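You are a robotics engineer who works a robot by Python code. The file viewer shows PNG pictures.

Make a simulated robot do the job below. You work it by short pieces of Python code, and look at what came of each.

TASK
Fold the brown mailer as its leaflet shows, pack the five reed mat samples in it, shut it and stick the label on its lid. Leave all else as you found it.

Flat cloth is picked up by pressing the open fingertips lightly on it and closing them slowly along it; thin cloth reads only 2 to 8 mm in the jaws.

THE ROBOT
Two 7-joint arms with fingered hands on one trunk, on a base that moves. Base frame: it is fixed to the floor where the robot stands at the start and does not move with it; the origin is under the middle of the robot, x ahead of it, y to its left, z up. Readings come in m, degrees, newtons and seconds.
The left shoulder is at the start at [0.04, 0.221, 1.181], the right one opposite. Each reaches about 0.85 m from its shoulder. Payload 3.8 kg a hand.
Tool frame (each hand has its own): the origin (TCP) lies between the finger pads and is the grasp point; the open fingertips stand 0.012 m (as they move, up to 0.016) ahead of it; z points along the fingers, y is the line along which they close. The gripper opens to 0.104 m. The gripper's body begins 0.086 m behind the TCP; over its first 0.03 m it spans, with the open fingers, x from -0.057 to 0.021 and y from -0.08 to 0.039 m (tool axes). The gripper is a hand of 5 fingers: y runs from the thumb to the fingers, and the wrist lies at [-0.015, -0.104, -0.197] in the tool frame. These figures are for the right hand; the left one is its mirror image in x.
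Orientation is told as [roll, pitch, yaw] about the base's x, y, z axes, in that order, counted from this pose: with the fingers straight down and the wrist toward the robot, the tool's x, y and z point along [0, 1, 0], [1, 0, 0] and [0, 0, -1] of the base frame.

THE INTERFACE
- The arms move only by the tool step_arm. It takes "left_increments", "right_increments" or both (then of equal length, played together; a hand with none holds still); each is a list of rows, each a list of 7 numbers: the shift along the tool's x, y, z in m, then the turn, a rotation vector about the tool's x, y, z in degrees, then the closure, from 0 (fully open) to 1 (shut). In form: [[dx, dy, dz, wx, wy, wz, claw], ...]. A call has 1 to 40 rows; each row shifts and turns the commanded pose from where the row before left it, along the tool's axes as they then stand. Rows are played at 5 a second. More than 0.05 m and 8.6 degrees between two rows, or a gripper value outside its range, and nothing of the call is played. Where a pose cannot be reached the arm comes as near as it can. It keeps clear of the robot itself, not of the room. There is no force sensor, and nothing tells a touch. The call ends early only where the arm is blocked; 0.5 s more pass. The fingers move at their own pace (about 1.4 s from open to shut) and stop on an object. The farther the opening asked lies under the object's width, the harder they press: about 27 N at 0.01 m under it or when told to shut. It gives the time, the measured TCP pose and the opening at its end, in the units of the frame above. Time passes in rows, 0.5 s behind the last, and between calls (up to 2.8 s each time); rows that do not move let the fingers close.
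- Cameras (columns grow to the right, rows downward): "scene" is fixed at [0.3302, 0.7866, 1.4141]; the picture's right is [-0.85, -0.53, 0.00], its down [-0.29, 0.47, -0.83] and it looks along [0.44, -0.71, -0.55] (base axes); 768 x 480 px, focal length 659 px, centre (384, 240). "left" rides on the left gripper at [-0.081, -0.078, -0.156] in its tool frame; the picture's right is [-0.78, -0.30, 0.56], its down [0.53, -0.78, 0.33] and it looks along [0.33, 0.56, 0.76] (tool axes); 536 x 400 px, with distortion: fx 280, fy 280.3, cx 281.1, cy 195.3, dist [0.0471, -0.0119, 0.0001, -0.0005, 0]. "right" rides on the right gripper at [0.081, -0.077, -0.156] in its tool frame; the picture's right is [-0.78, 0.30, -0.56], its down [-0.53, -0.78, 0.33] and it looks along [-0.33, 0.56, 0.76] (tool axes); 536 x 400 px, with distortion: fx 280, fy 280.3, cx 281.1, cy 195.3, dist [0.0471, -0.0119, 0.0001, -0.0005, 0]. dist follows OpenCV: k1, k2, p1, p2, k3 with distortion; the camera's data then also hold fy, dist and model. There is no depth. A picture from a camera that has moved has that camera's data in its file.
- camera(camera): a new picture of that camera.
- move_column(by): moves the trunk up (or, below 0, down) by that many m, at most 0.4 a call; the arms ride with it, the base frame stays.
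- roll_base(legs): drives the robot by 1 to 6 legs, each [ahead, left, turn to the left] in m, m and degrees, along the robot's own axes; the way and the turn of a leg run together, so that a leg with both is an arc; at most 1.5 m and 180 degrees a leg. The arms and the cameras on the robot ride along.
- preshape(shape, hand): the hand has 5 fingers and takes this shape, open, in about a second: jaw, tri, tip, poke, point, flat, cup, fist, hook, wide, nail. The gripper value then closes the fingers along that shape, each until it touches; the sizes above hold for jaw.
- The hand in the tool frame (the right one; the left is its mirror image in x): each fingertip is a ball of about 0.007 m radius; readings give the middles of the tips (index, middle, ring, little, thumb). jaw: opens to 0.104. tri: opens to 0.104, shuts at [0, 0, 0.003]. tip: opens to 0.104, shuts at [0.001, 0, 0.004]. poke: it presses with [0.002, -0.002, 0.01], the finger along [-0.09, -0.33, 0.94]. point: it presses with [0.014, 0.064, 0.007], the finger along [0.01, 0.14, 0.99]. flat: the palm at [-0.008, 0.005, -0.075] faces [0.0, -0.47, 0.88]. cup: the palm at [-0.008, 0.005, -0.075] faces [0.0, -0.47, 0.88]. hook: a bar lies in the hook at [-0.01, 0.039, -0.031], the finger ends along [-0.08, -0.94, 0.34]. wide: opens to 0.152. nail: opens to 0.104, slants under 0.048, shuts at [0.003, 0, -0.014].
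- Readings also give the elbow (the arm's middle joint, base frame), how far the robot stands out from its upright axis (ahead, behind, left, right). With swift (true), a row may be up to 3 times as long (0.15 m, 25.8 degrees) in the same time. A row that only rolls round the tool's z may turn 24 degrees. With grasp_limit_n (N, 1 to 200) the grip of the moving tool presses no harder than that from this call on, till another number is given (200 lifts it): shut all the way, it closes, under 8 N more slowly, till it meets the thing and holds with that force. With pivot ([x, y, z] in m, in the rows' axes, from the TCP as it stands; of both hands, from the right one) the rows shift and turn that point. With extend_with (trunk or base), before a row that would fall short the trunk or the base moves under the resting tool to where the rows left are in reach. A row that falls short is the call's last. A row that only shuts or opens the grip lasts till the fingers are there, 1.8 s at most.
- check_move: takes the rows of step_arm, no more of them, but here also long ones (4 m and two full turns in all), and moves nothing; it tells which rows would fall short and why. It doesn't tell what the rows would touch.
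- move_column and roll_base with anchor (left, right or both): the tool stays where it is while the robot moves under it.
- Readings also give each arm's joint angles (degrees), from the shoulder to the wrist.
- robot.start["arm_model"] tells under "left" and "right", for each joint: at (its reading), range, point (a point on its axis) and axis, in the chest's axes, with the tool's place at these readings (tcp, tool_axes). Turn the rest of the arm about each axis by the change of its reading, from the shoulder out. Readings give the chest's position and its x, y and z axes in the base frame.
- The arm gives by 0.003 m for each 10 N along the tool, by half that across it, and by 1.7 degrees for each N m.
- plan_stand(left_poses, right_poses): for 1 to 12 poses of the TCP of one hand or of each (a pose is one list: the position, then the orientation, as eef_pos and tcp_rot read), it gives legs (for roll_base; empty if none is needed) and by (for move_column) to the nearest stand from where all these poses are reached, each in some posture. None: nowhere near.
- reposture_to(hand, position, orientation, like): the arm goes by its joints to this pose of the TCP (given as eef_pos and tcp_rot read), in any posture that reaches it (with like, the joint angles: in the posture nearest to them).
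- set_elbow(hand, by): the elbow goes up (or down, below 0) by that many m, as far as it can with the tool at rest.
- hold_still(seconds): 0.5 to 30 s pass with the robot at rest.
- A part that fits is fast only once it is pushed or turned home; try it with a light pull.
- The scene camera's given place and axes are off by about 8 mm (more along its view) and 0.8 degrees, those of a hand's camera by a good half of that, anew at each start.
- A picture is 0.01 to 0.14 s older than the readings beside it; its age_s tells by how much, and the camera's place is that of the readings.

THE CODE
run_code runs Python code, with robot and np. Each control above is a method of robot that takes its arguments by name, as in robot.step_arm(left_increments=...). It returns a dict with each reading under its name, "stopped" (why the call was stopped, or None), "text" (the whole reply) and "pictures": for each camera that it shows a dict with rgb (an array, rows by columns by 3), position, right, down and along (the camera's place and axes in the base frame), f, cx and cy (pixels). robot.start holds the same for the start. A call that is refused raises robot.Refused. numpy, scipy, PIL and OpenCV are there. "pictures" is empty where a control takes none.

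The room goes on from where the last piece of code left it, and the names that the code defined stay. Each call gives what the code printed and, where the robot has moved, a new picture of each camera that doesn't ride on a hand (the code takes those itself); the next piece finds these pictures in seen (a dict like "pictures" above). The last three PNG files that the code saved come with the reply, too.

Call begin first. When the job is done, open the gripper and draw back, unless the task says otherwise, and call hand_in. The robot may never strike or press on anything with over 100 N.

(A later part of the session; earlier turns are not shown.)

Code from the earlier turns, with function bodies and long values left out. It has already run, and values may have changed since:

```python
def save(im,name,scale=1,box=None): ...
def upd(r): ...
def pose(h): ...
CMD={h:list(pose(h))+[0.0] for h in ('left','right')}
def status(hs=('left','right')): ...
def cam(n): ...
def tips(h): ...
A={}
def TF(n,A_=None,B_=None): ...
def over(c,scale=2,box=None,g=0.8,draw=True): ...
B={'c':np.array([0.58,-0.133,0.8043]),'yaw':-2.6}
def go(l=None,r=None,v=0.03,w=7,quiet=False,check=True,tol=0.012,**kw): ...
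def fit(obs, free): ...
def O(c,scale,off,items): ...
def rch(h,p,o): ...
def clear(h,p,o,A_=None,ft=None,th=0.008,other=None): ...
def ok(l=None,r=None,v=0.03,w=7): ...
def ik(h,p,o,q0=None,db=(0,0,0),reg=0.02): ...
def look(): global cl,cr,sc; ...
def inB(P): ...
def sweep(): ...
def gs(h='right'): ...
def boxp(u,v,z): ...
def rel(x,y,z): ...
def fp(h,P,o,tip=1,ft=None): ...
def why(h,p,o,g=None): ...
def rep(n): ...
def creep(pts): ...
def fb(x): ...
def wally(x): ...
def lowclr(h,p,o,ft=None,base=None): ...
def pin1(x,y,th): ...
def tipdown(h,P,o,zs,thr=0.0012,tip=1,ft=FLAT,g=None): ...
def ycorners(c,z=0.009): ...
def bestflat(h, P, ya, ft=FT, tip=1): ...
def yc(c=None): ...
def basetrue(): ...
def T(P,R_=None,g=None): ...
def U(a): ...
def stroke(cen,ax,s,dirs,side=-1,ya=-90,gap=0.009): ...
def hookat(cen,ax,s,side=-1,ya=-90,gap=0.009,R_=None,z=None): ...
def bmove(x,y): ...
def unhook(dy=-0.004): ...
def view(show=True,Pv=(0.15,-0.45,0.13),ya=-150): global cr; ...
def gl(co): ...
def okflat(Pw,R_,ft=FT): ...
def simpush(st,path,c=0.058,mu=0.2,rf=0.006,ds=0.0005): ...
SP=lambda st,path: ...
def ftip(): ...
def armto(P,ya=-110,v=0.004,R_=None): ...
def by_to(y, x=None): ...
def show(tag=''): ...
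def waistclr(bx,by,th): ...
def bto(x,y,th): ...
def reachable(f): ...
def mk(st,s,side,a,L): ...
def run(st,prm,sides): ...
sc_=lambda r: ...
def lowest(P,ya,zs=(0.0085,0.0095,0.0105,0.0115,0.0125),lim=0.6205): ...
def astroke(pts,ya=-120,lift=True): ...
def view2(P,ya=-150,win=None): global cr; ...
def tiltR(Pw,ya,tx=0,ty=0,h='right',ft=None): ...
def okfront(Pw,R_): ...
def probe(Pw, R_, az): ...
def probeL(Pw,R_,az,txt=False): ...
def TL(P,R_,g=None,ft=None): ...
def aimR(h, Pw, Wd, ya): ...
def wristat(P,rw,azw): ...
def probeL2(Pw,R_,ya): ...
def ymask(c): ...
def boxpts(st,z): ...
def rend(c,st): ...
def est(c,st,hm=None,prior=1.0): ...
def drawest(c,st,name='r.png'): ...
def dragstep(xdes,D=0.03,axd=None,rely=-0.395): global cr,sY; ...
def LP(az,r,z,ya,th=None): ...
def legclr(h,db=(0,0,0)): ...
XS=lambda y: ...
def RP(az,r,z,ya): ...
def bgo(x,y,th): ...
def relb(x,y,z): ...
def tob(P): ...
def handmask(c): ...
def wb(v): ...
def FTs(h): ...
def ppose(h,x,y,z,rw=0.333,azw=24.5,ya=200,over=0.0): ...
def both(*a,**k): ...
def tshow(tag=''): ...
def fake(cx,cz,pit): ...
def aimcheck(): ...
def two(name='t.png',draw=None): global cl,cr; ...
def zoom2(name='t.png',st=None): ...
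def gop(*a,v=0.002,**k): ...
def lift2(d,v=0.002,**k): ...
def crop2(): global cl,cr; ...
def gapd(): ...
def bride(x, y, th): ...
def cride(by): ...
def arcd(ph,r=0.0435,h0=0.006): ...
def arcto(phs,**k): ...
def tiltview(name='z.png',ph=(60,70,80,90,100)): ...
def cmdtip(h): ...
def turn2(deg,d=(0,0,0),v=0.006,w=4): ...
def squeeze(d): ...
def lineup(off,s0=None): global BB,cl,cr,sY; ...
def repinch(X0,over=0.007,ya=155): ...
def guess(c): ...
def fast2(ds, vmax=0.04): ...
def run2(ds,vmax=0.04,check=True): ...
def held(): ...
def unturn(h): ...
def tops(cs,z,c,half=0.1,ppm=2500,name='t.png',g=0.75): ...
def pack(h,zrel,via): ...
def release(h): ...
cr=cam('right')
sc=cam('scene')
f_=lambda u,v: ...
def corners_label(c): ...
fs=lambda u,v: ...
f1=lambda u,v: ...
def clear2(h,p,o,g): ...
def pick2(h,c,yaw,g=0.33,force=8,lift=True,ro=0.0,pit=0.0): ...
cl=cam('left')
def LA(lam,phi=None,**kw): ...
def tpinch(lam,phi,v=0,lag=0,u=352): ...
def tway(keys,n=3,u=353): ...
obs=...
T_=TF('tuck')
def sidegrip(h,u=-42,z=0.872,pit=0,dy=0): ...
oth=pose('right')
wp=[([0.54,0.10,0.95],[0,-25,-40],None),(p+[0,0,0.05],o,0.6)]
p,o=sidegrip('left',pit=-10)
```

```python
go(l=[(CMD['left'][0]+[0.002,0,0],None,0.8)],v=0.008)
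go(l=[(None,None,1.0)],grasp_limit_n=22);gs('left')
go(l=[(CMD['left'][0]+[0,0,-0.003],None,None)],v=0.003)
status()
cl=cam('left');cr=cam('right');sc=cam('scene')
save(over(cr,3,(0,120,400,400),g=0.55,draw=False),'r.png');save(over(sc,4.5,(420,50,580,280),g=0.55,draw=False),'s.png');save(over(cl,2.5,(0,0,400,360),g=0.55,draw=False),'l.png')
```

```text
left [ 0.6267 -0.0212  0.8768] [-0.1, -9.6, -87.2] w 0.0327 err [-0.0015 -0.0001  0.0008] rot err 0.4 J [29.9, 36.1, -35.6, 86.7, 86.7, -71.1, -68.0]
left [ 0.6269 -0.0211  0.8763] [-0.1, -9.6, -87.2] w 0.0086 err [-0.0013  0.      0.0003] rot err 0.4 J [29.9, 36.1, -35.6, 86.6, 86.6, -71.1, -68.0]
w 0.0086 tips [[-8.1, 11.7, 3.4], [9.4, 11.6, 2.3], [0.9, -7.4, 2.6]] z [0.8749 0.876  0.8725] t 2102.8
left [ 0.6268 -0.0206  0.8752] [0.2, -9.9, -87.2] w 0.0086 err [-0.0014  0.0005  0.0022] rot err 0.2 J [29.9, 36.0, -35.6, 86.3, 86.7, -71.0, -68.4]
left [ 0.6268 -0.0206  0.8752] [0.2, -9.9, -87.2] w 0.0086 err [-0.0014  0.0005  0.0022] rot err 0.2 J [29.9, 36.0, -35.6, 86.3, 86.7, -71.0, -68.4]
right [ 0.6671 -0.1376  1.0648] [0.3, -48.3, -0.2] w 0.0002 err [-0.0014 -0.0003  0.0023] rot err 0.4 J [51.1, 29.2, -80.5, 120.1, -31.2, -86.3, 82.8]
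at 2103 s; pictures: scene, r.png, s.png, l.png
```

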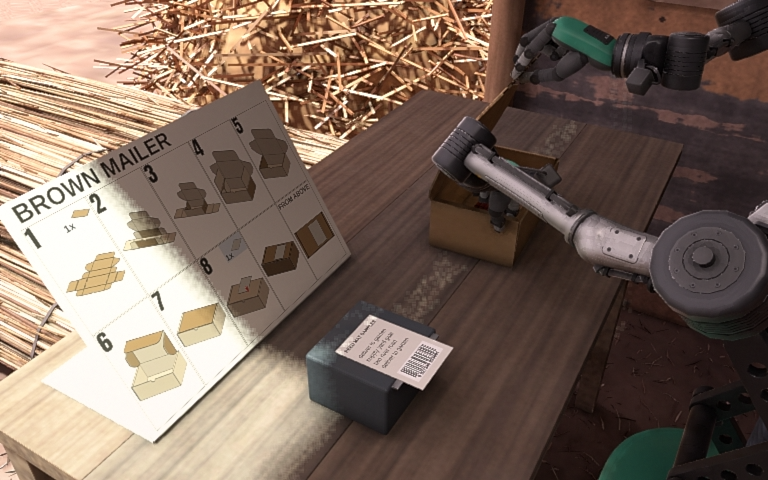

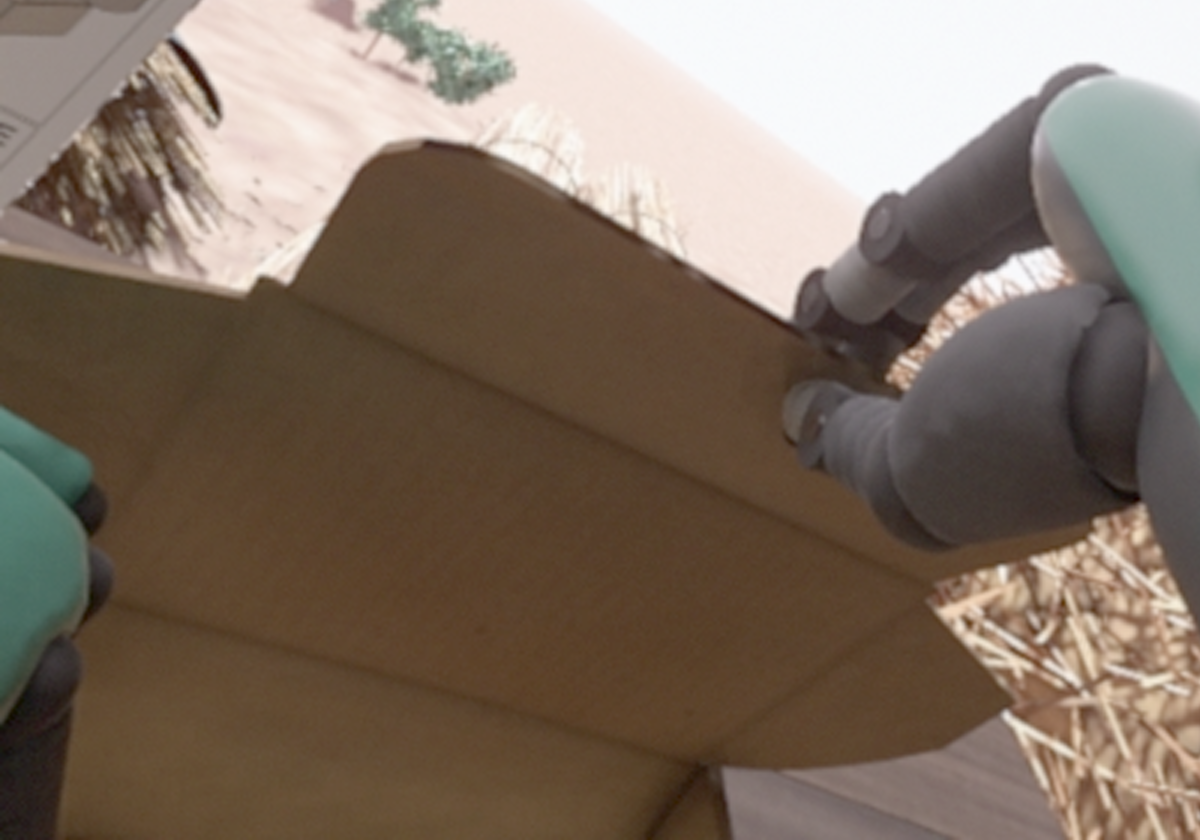

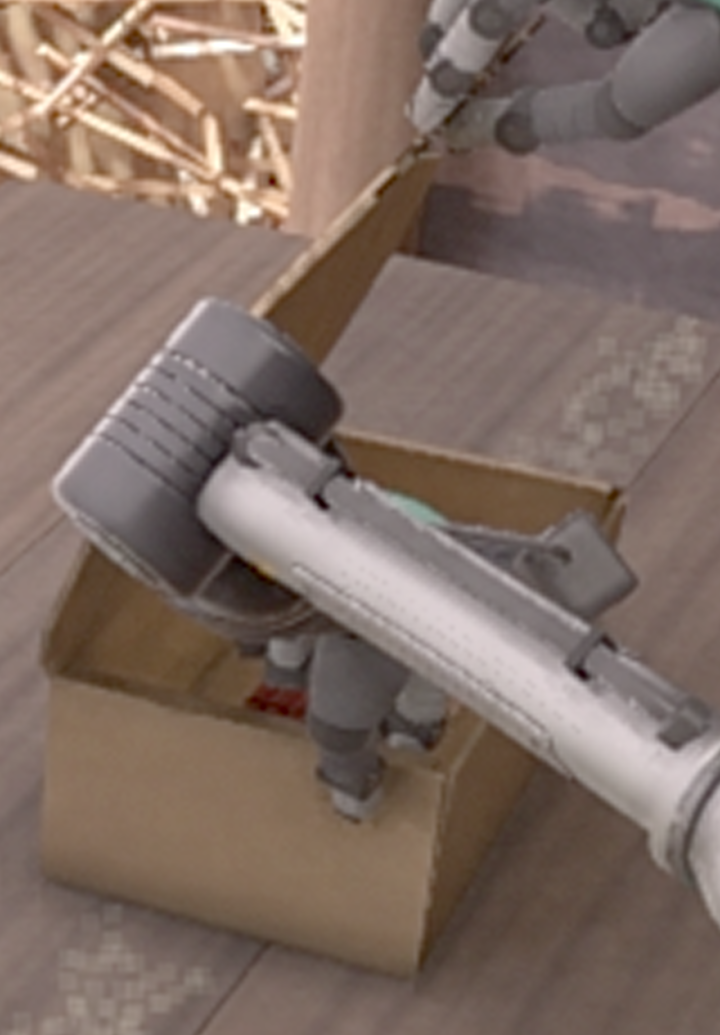

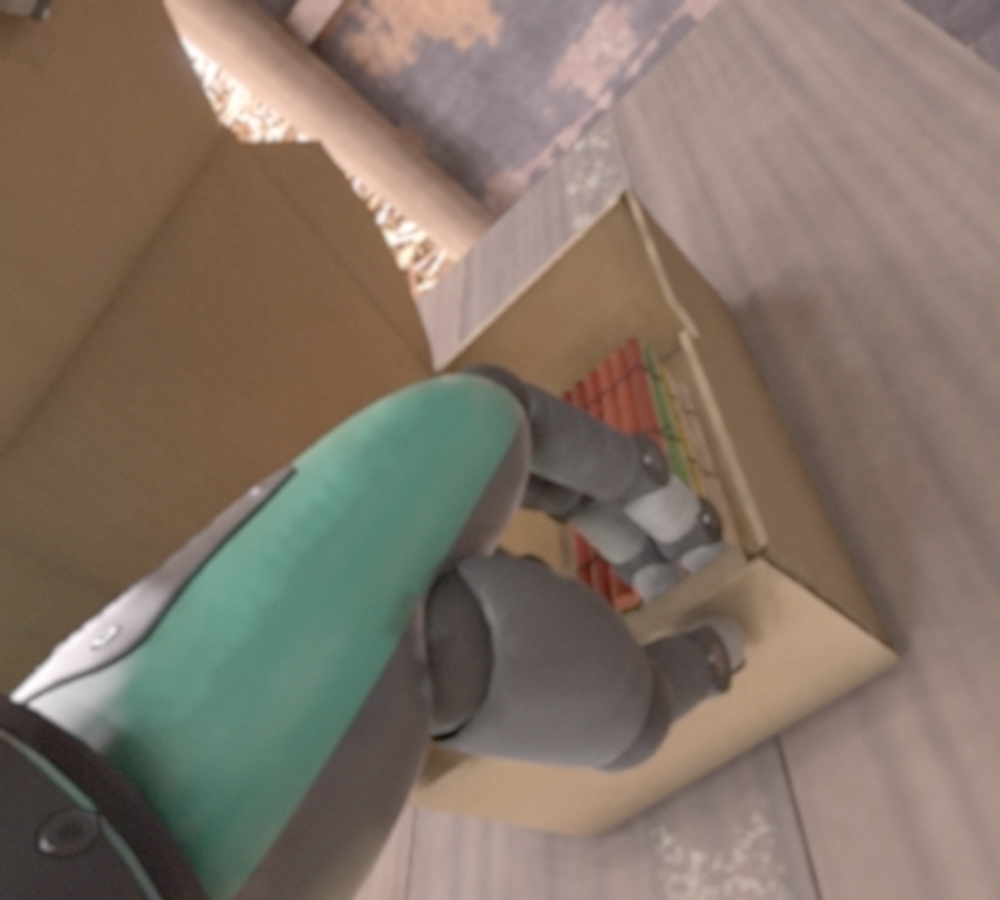

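```python
obs=O(cr,3,(0,120),[('lid',288.5,105,262,280),('lid',288.5,-105,935,598),('tuck',347,100,358,172),('tuck',364,82,472,150),('DR',255,-179,1010,705),('DR',212,-179,942,748)])+O(sc,4.5,(420,50),[('tuck',364,-82,543,20),('tuck',364,82,378,190),('SL',71,117,42,872),('SL',71,200,50,678),('SL',-71,200,440,770),('SL',-71,117,418,972),('SR',-71,-200,622,488)])+O(cl,2.5,(0,0),[('DR',255,-179,320,141),('lid',288.5,-105,225,127),('SL',71,117,595,835),('SL',-71,117,897,657),('SL',-71,200,760,557),('SR',-71,-200,628,190),('SR',-71,-117,727,305)])
fit(obs,['x','y','yaw','lid','tuck','K'])
print('lam',A['K']+A['lid']-90)
T_=TF('tuck');print(((tips('right')-T_[:3,3])@T_[:3,:3]*1000).round(1));print(((pose('right')[0]-T_[:3,3])@T_[:3,:3]*1000).round(1));print(inB(tips('left')))
```

```text
{'x': 68.23, 'y': -13.57, 'yaw': 4.73, 'lid': 24.29, 'tuck': 14.57, 'K': 87.74} res [1.8 1.9 6.3 5.1 2.3 2.  0.8 5.5 1.  1.6 1.3 0.3 2.1 1.4 4.2 1.9 0.7 2.3 0.6 2.4]
lam 22.035701245193707
[[348.9   8.3  -4.6]
 [351.5  -9.5  -5.2]
 [416.7 -21.1  18.4]
 [421.6 -33.2  22.3]
 [349.2  -0.8   6.8]]
[352.8  -0.7  -0.5]
[[-54.2 106.1  69.7]
 [-36.8 107.1  70.7]
 [-20.9 136.3 132.6]
 [ -7.8 136.  138.1]
 [-45.6 125.1  68.3]]
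at 2103 s; pictures: none, as the robot has not moved
```

```python
A['K']=86.5
go(r=tway([(21,18,-9),(18,30,-8),(15,42,-5)],u=353),v=0.006,w=3,grasp_limit_n=25);gs('right')
go(r=tway([(15,42,-5),(12,54,-2)],u=353),v=0.006,w=3);gs('right')
A.update(LA(12,54))
look();status()
```

```text
right [ 0.6668 -0.1373  1.0611] [0.4, -62.2, 4.2] w 0.0002 err [-0.0033 -0.0006  0.0049] rot err 0.3 J [49.3, 32.6, -86.9, 116.4, -50.8, -79.4, 94.2]
w 0.0002 tips [[8.6, 4.0, 4.3], [-9.4, 5.3, 3.1], [0.0, -6.7, 2.8]] z [1.0627 1.0643 1.0539] t 2105.2
right [ 0.6689 -0.1369  1.0529] [0.3, -68.2, 4.8] w 0.0002 err [-0.0029 -0.0004  0.0037] rot err 0.4 J [48.1, 31.8, -89.1, 111.9, -59.8, -79.6, 99.5]
w 0.0002 tips [[8.6, 4.0, 4.3], [-7.8, 5.3, 3.2], [0.0, -6.7, 2.8]] z [1.055  1.0566 1.0456] t 2106.3
left [ 0.6272 -0.0208  0.8752] [0.0, -9.9, -87.1] w 0.0084 err [-0.001   0.0003  0.0022] rot err 0.1 J [30.0, 36.0, -35.5, 86.4, 86.7, -71.0, -68.3]
right [ 0.6689 -0.1369  1.0529] [0.3, -68.2, 4.8] w 0.0002 err [-0.0029 -0.0004  0.0037] rot err 0.4 J [48.1, 31.8, -89.1, 111.9, -59.8, -79.6, 99.5]
at 2106 s; pictures: scene, l.png, r.png, s.png
```

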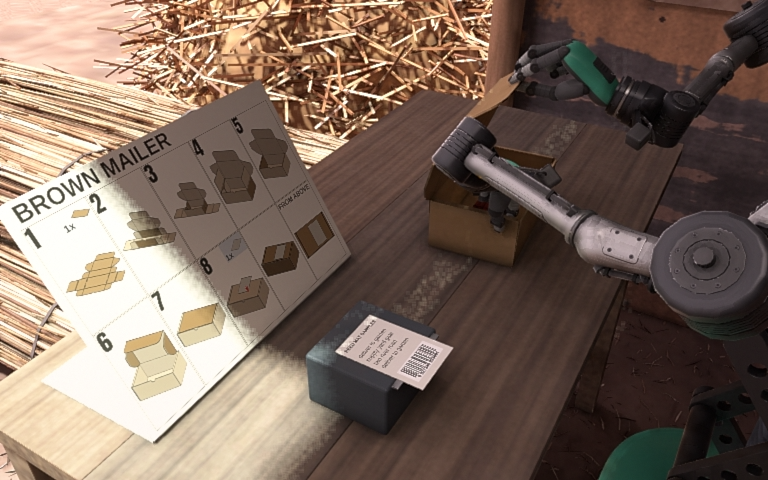

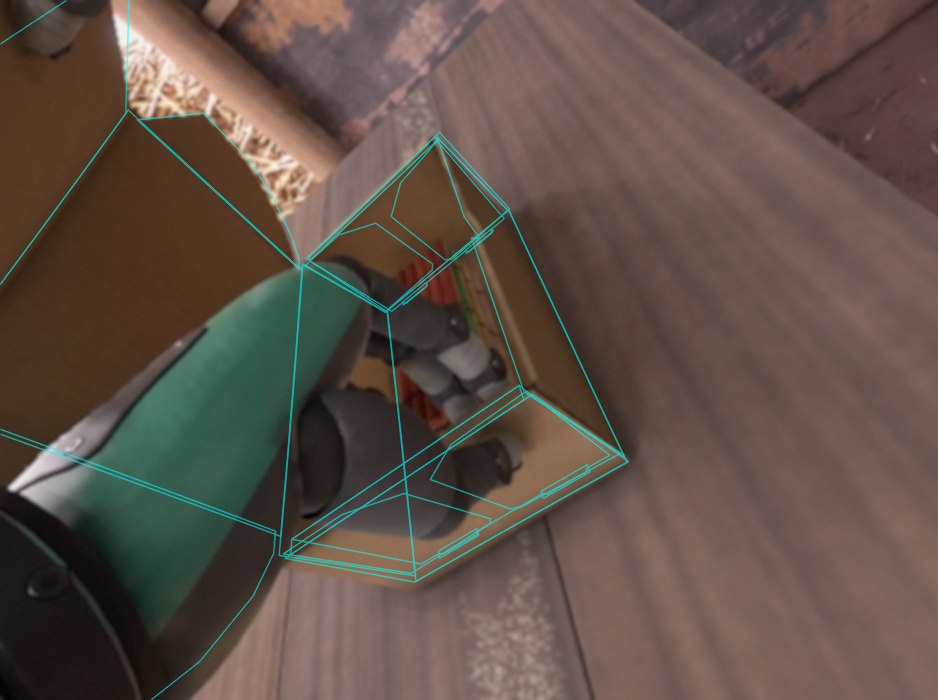

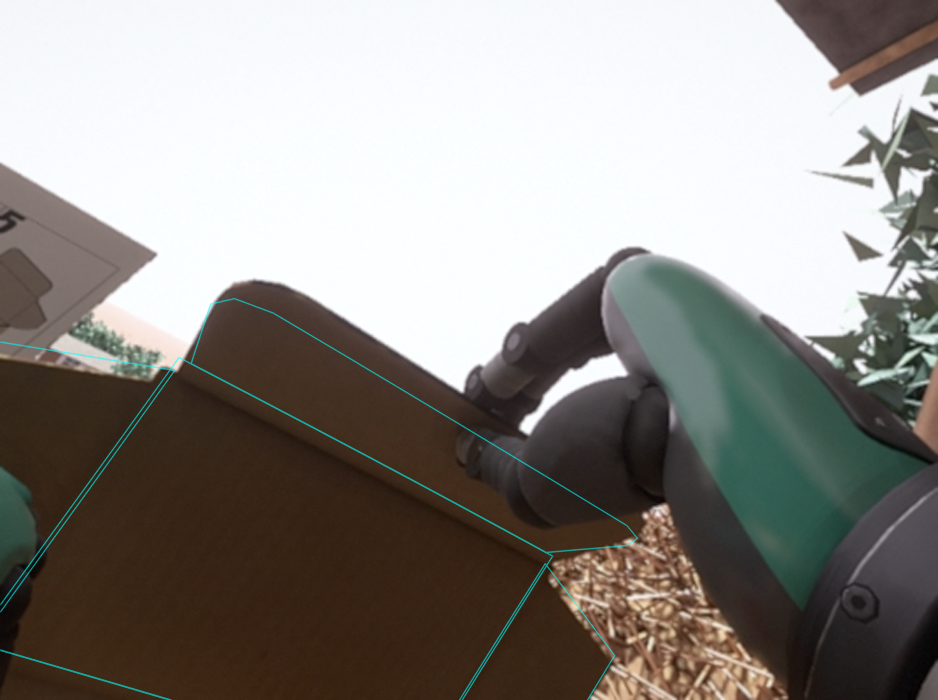

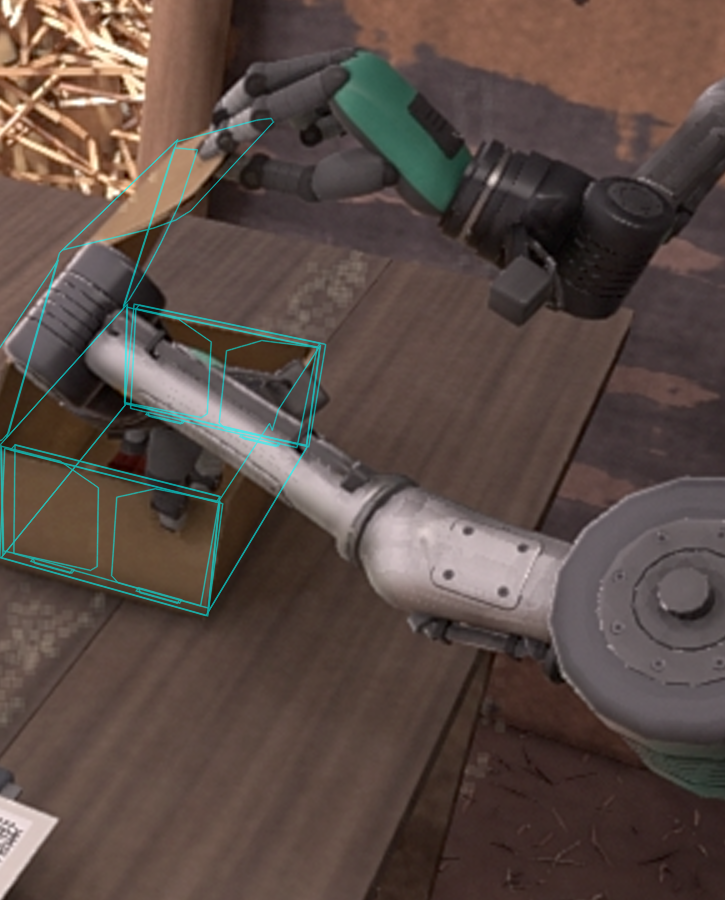

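```python
keys=[(12,54,-2),(9,68,2),(7,82,6),(5,95,10)]
wp=tway(keys,u=353)
for (p,o,_),k in zip(wp[2::3],keys[1:]): print(k,clear('right',p,o,LA(k[0],k[1]),th=0.04,other=pose('left')))
print(ok(r=wp))
go(r=wp,v=0.008,w=3);gs('right')
A.update(LA(5,95))
look();status()
```

```text
(9, 68, 2) thumb3/tuck:-4 index3/tuck:-2 middle3/tuck:-1 thumb2/tuck:4 index2/tuck:13 middle2/tuck:17 ring2/tuck:23
(7, 82, 6) thumb3/tuck:-4 index3/tuck:-2 middle3/tuck:-1 thumb2/tuck:3 index2/tuck:14 middle2/tuck:17 ring2/tuck:24
(5, 95, 10) thumb3/tuck:-4 index3/tuck:-3 middle3/tuck:-1 thumb2/tuck:3 index2/tuck:14 middle2/tuck:17 ring2/tuck:24
True
right [ 0.6813 -0.1367  1.0167] [160.1, -89.6, -154.9] w 0.0002 err [-0.0006 -0.001   0.0023] rot err 0.6 J [45.9, 22.0, -96.1, 84.2, -85.5, -89.7, 121.3]
w 0.0002 tips [[9.9, 2.6, 4.0], [-8.0, 4.2, 1.7], [-0.1, -9.1, 3.3]] z [1.0193 1.0209 1.0076] t 2108.6
left [ 0.6291 -0.0212  0.8757] [0.0, -9.9, -87.0] w 0.0082 err [ 0.0009 -0.0001  0.0027] rot err 0.2 J [30.0, 36.0, -35.5, 86.5, 86.7, -70.9, -68.2]
right [ 0.6813 -0.1367  1.0167] [160.1, -89.6, -154.9] w 0.0002 err [-0.0006 -0.001   0.0023] rot err 0.6 J [45.9, 22.0, -96.1, 84.2, -85.5, -89.7, 121.3]
at 2109 s; pictures: scene, l.png, r.png, s.png
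```

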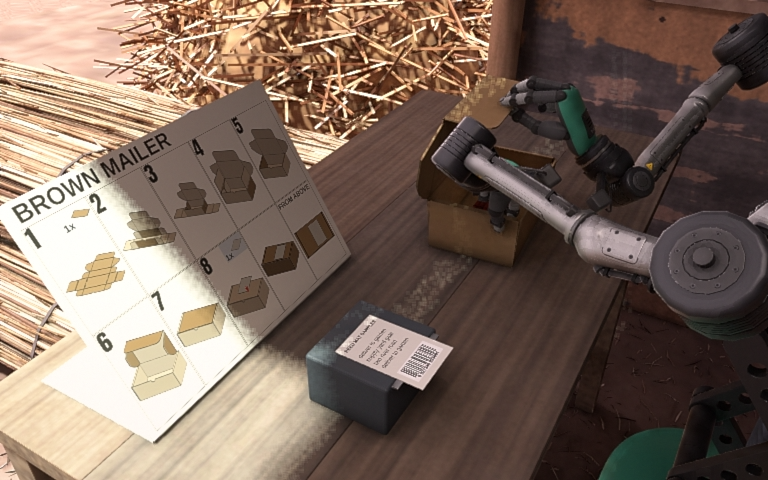

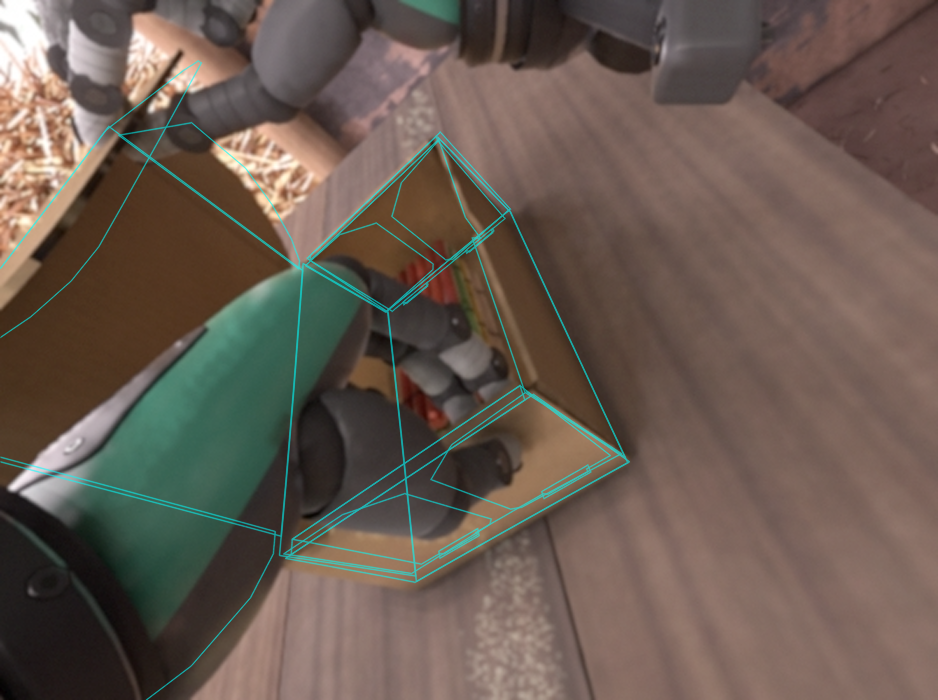

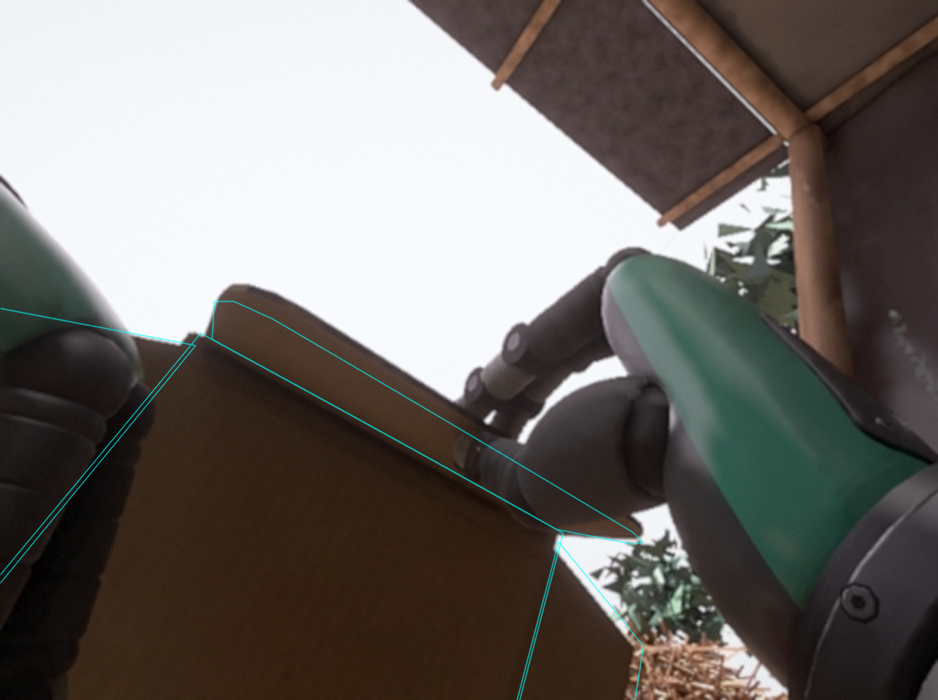

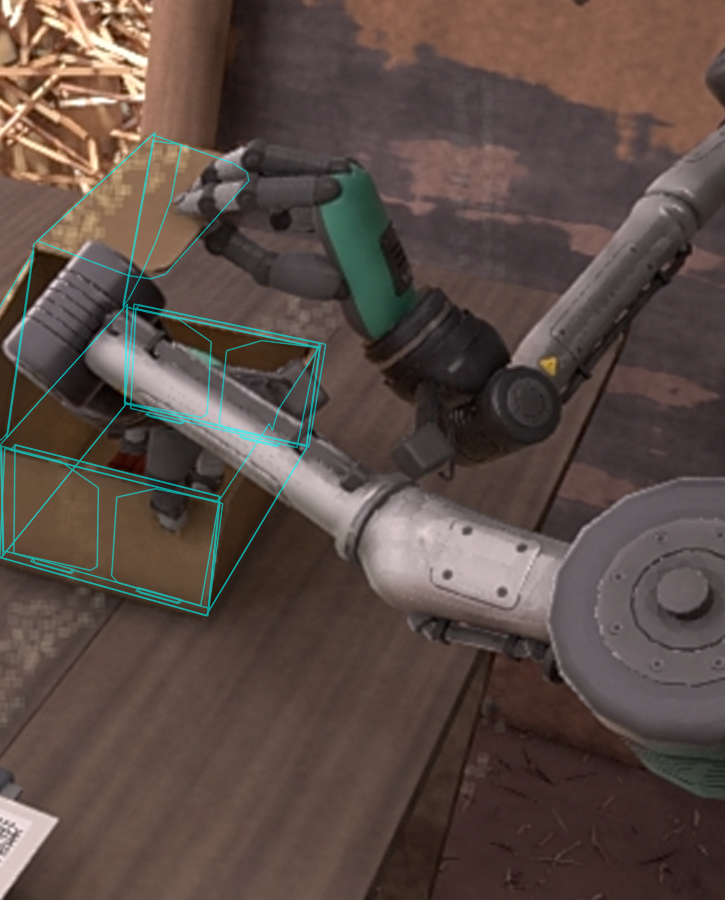

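```python
upd(robot.hold_still(seconds=10));status(['right'])
cr0=cam('right');cl0=cam('left');sc0=cam('scene')
go(r=tway([(5,95,10),(6,80,6)],u=353),v=0.008,w=3)
go(r=[(None,None,0.45)]);gs('right')
p,Rr=CMD['right'][:2]
go(r=[(p-Rr[:,2]*0.05,None,None)],v=0.012)
A.update(LA(6,65))
look()
```

```text
right [ 0.681  -0.1364  1.0164] [127.9, -89.8, -123.2] w 0.0002 err [-0.0009 -0.0007  0.002 ] rot err 0.2 J [45.8, 21.9, -96.0, 84.4, -85.3, -89.8, 120.9]
right [ 0.6807 -0.1354  1.0303] [-0.2, -80.1, 5.0] w 0.0002 err [0.0013 0.0005 0.0004] rot err 0.1 J [46.5, 27.2, -93.0, 97.6, -75.5, -83.2, 111.8]
right [ 0.6793 -0.1356  1.0303] [-1.0, -79.9, 5.6] w 0.0568 err [-0.0001  0.0003  0.0004] rot err 0.2 J [46.5, 27.1, -93.0, 97.4, -75.5, -83.0, 111.8]
w 0.0568 tips [[9.3, 36.5, 4.7], [-7.9, 35.5, 5.3], [0.3, -36.7, 2.9]] z [1.0654 1.0643 0.9937] t 2122.5
right [ 0.632  -0.1417  1.0393] [-1.0, -79.8, 5.7] w 0.0565 err [ 0.0017 -0.0017  0.0008] rot err 0.3 J [44.1, 30.6, -95.3, 106.6, -78.1, -87.3, 106.7]
at 2124 s; pictures: scene, l.png, r.png, s.png
```

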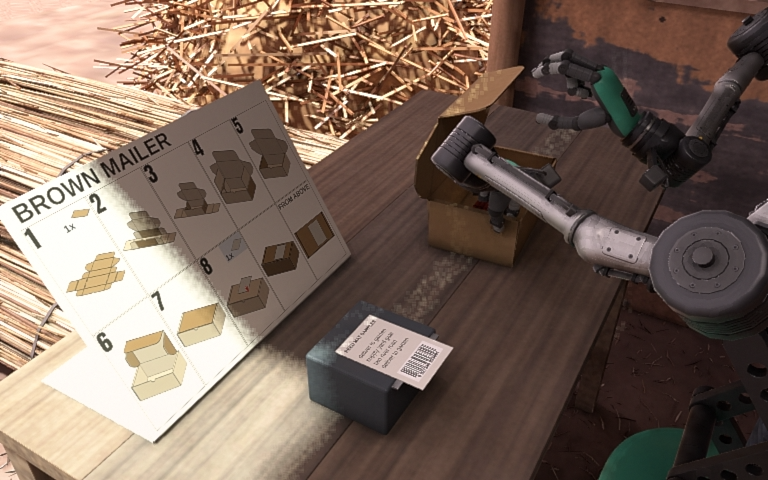

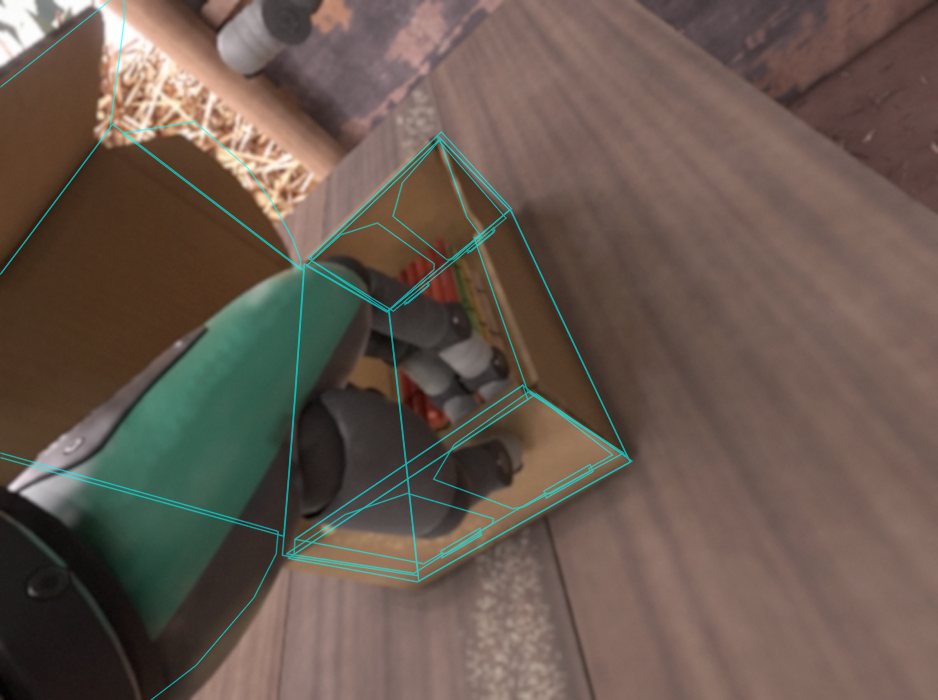

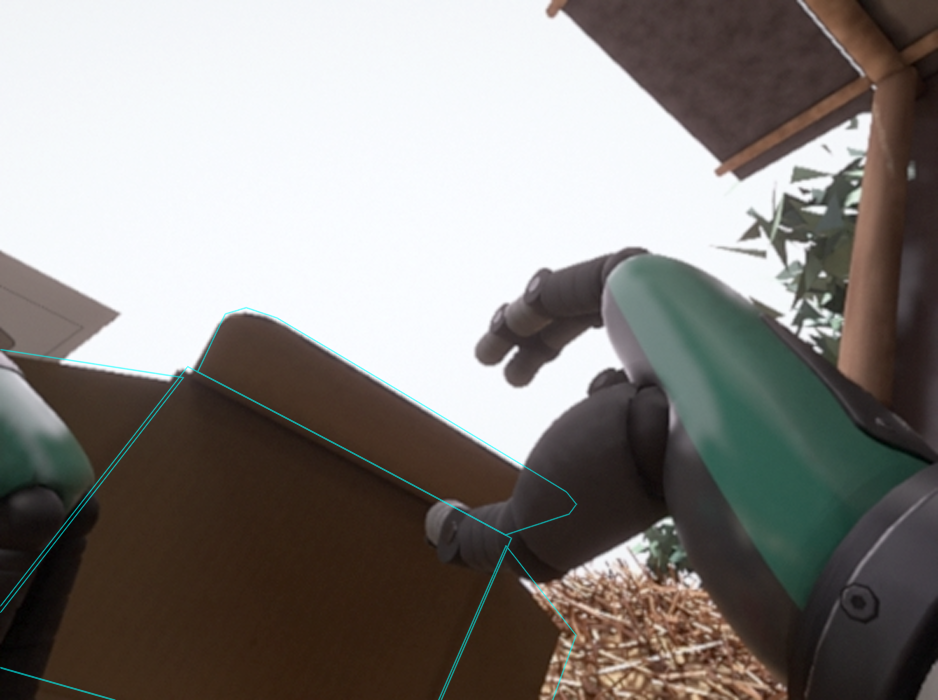

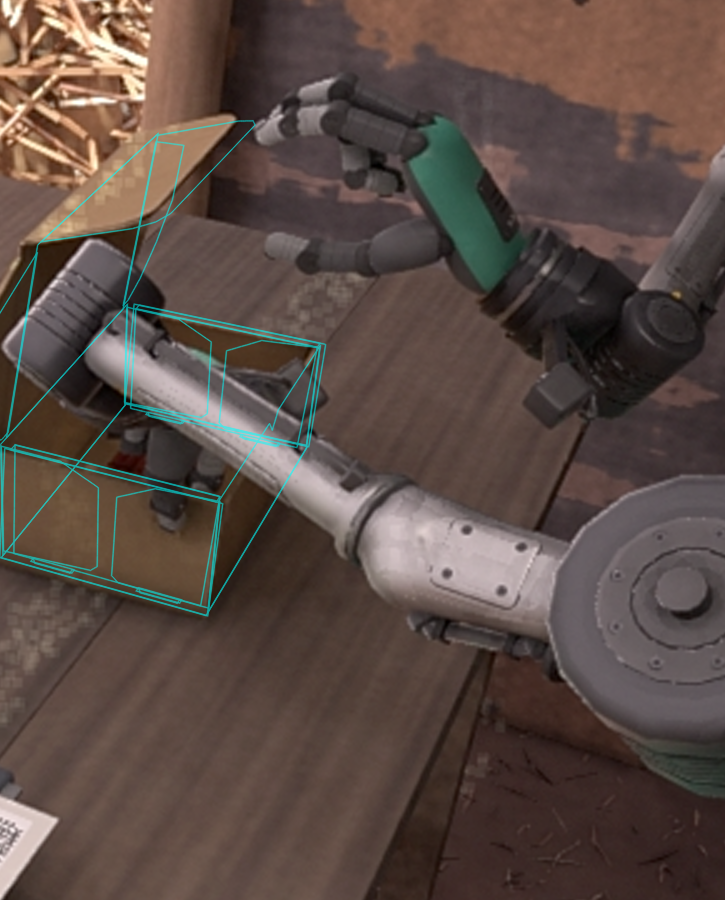

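```python
save(np.hstack([over(sc0,5,(405,50,545,210),g=0.6,draw=False),over(sc,5,(405,50,545,210),g=0.6,draw=False)]),'s.png')
save(np.hstack([over(cl0,4,(0,0,180,200),g=0.6,draw=False),over(cl,4,(0,0,180,200),g=0.6,draw=False)]),'l.png')
save(np.vstack([over(cr0,3,(0,150,400,400),g=0.55,draw=False),over(cr,3,(0,150,400,400),g=0.55,draw=False)]),'r.png')
```

```text
at 2124 s; pictures: s.png, l.png, r.png
```

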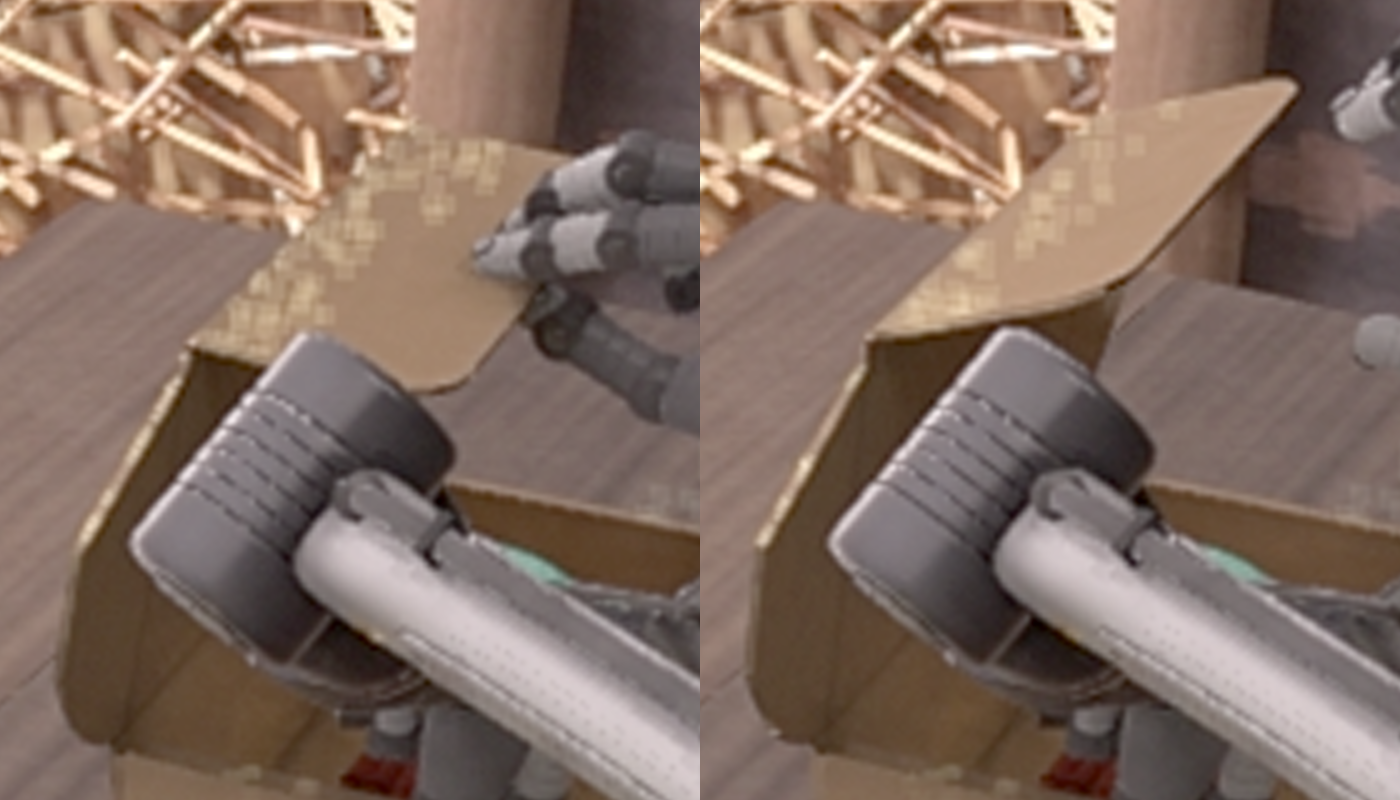

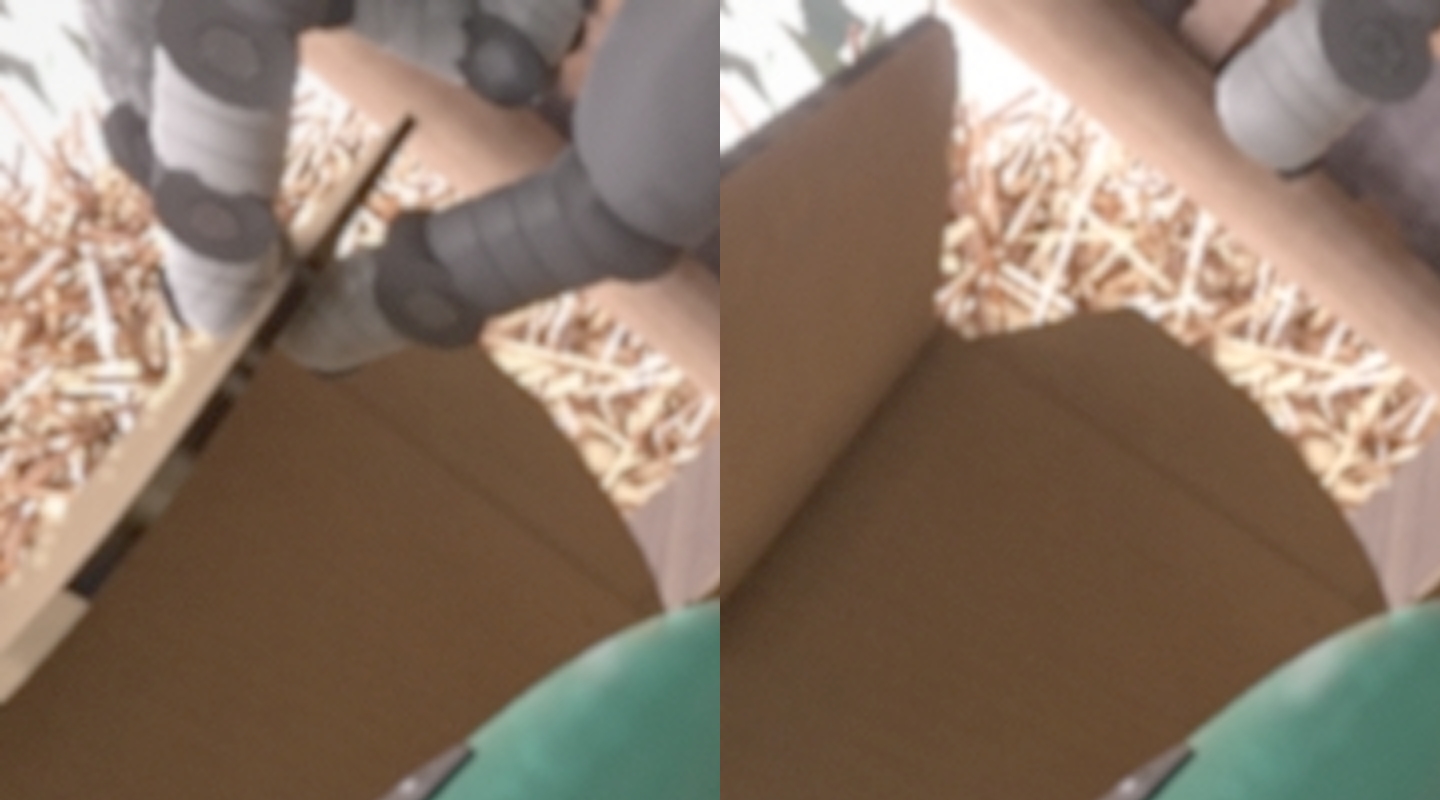

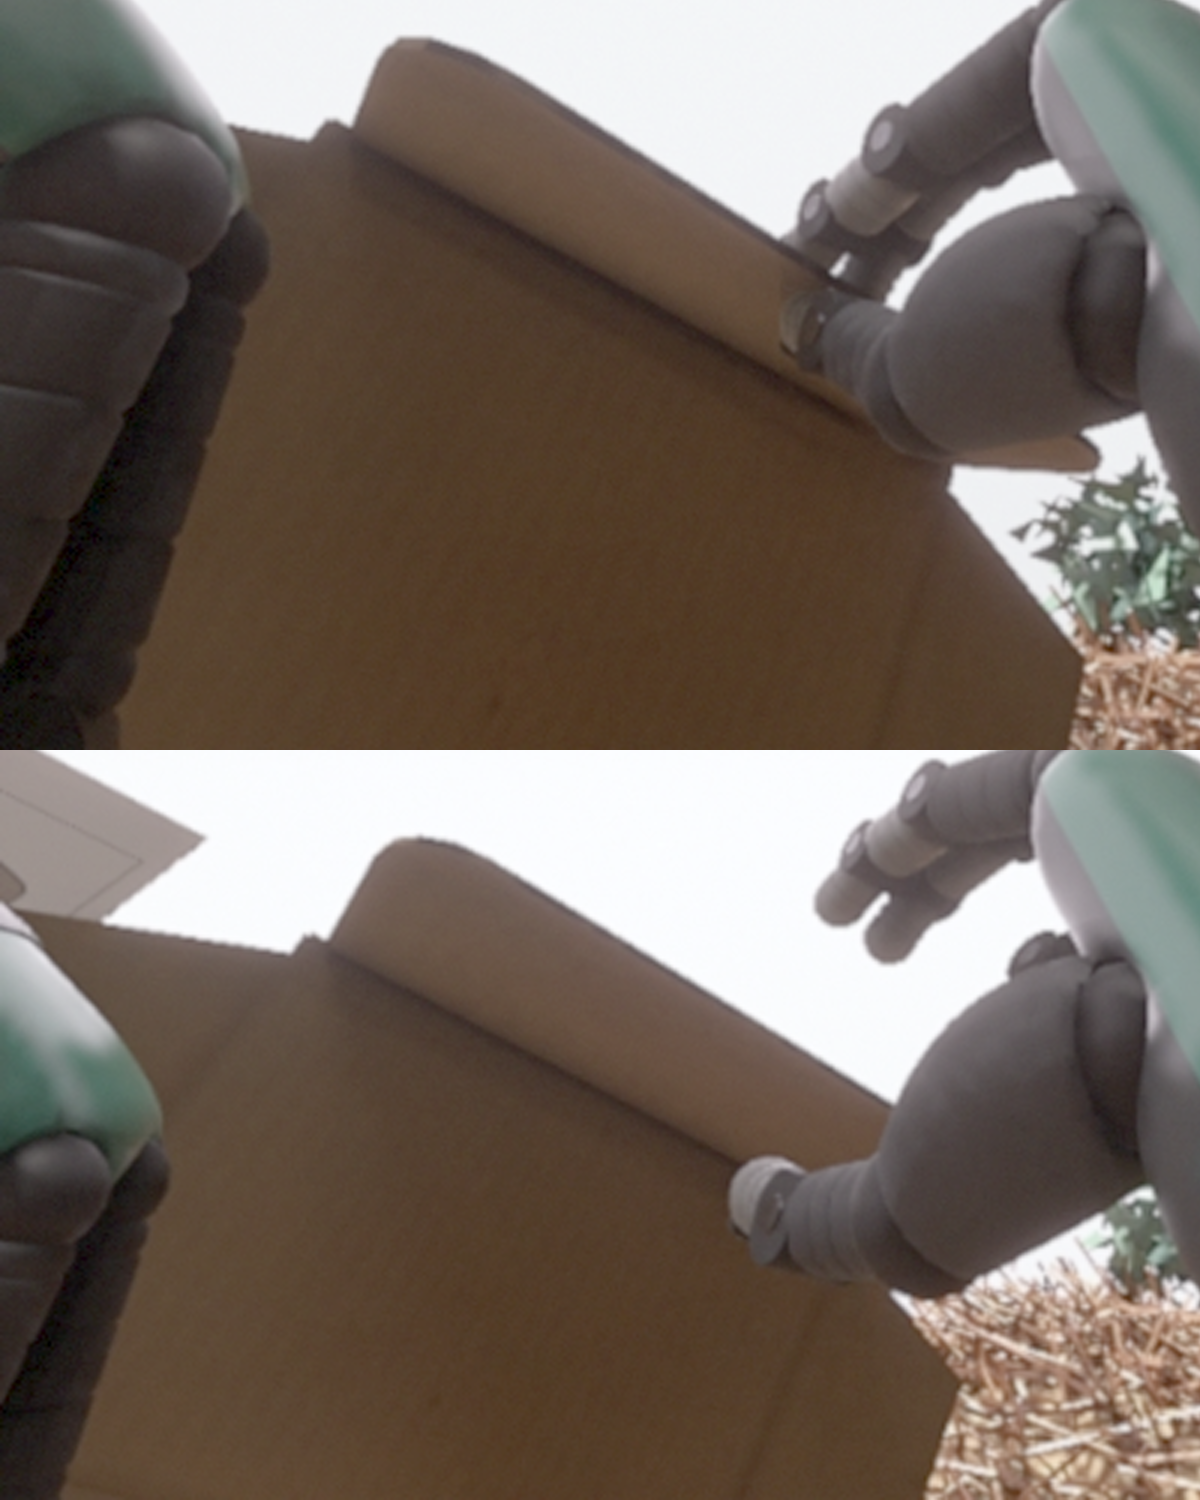

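```python
o0_=O(sc0,5,(405,50),[('lid',288.5,105,190,345),('DL',255,179,78,555),('tuck',364,82,470,382)])+O(cl0,4,(0,0),[('tuck',364,-82,412,120),('DR',212,-179,543,403)])+O(cr0,3,(0,150),[('lid',288.5,105,328,123),('lid',288.5,-105,952,467),('DR',255,-179,1083,660),('tuck',364,82,500,75),('tuck',364,-82,1085,440)])
fit(o0_,['lid','tuck']);print('held lam',A['K']+A['lid']-90)
o1_=O(sc,5,(405,50),[('lid',288.5,105,168,340),('DL',255,179,58,548),('tuck',364,82,428,283),('tuck',364,-82,598,90)])+O(cl,4,(0,0),[('tuck',364,-82,213,18),('DR',255,-179,410,308),('DR',212,-179,530,395)])+O(cr,3,(0,150),[('lid',288.5,105,305,188),('DR',255,-179,958,635),('tuck',364,82,485,105)])
fit(o1_,['lid','tuck']);print('free lam',A['K']+A['lid']-90)
cl1=cl
upd(robot.hold_still(seconds=30))
cl=cam('left')
save(np.hstack([over(cl1,4,(0,0,180,200),g=0.6),over(cl,4,(0,0,180,200),g=0.6)]),'l.png')
```

```text
{'lid': 7.31, 'tuck': 90.61} res [2.4 3.6 4.  1.4 5.3 6.6 3.4 5.3 2.7 1.4]
held lam 3.813153874063488
{'lid': 4.4, 'tuck': 68.08} res [2.3 2.9 5.  1.2 1.3 4.9 6.4 6.7 5.3 4. ]
free lam 0.9042200101584399
at 2154 s; pictures: scene, l.png
```

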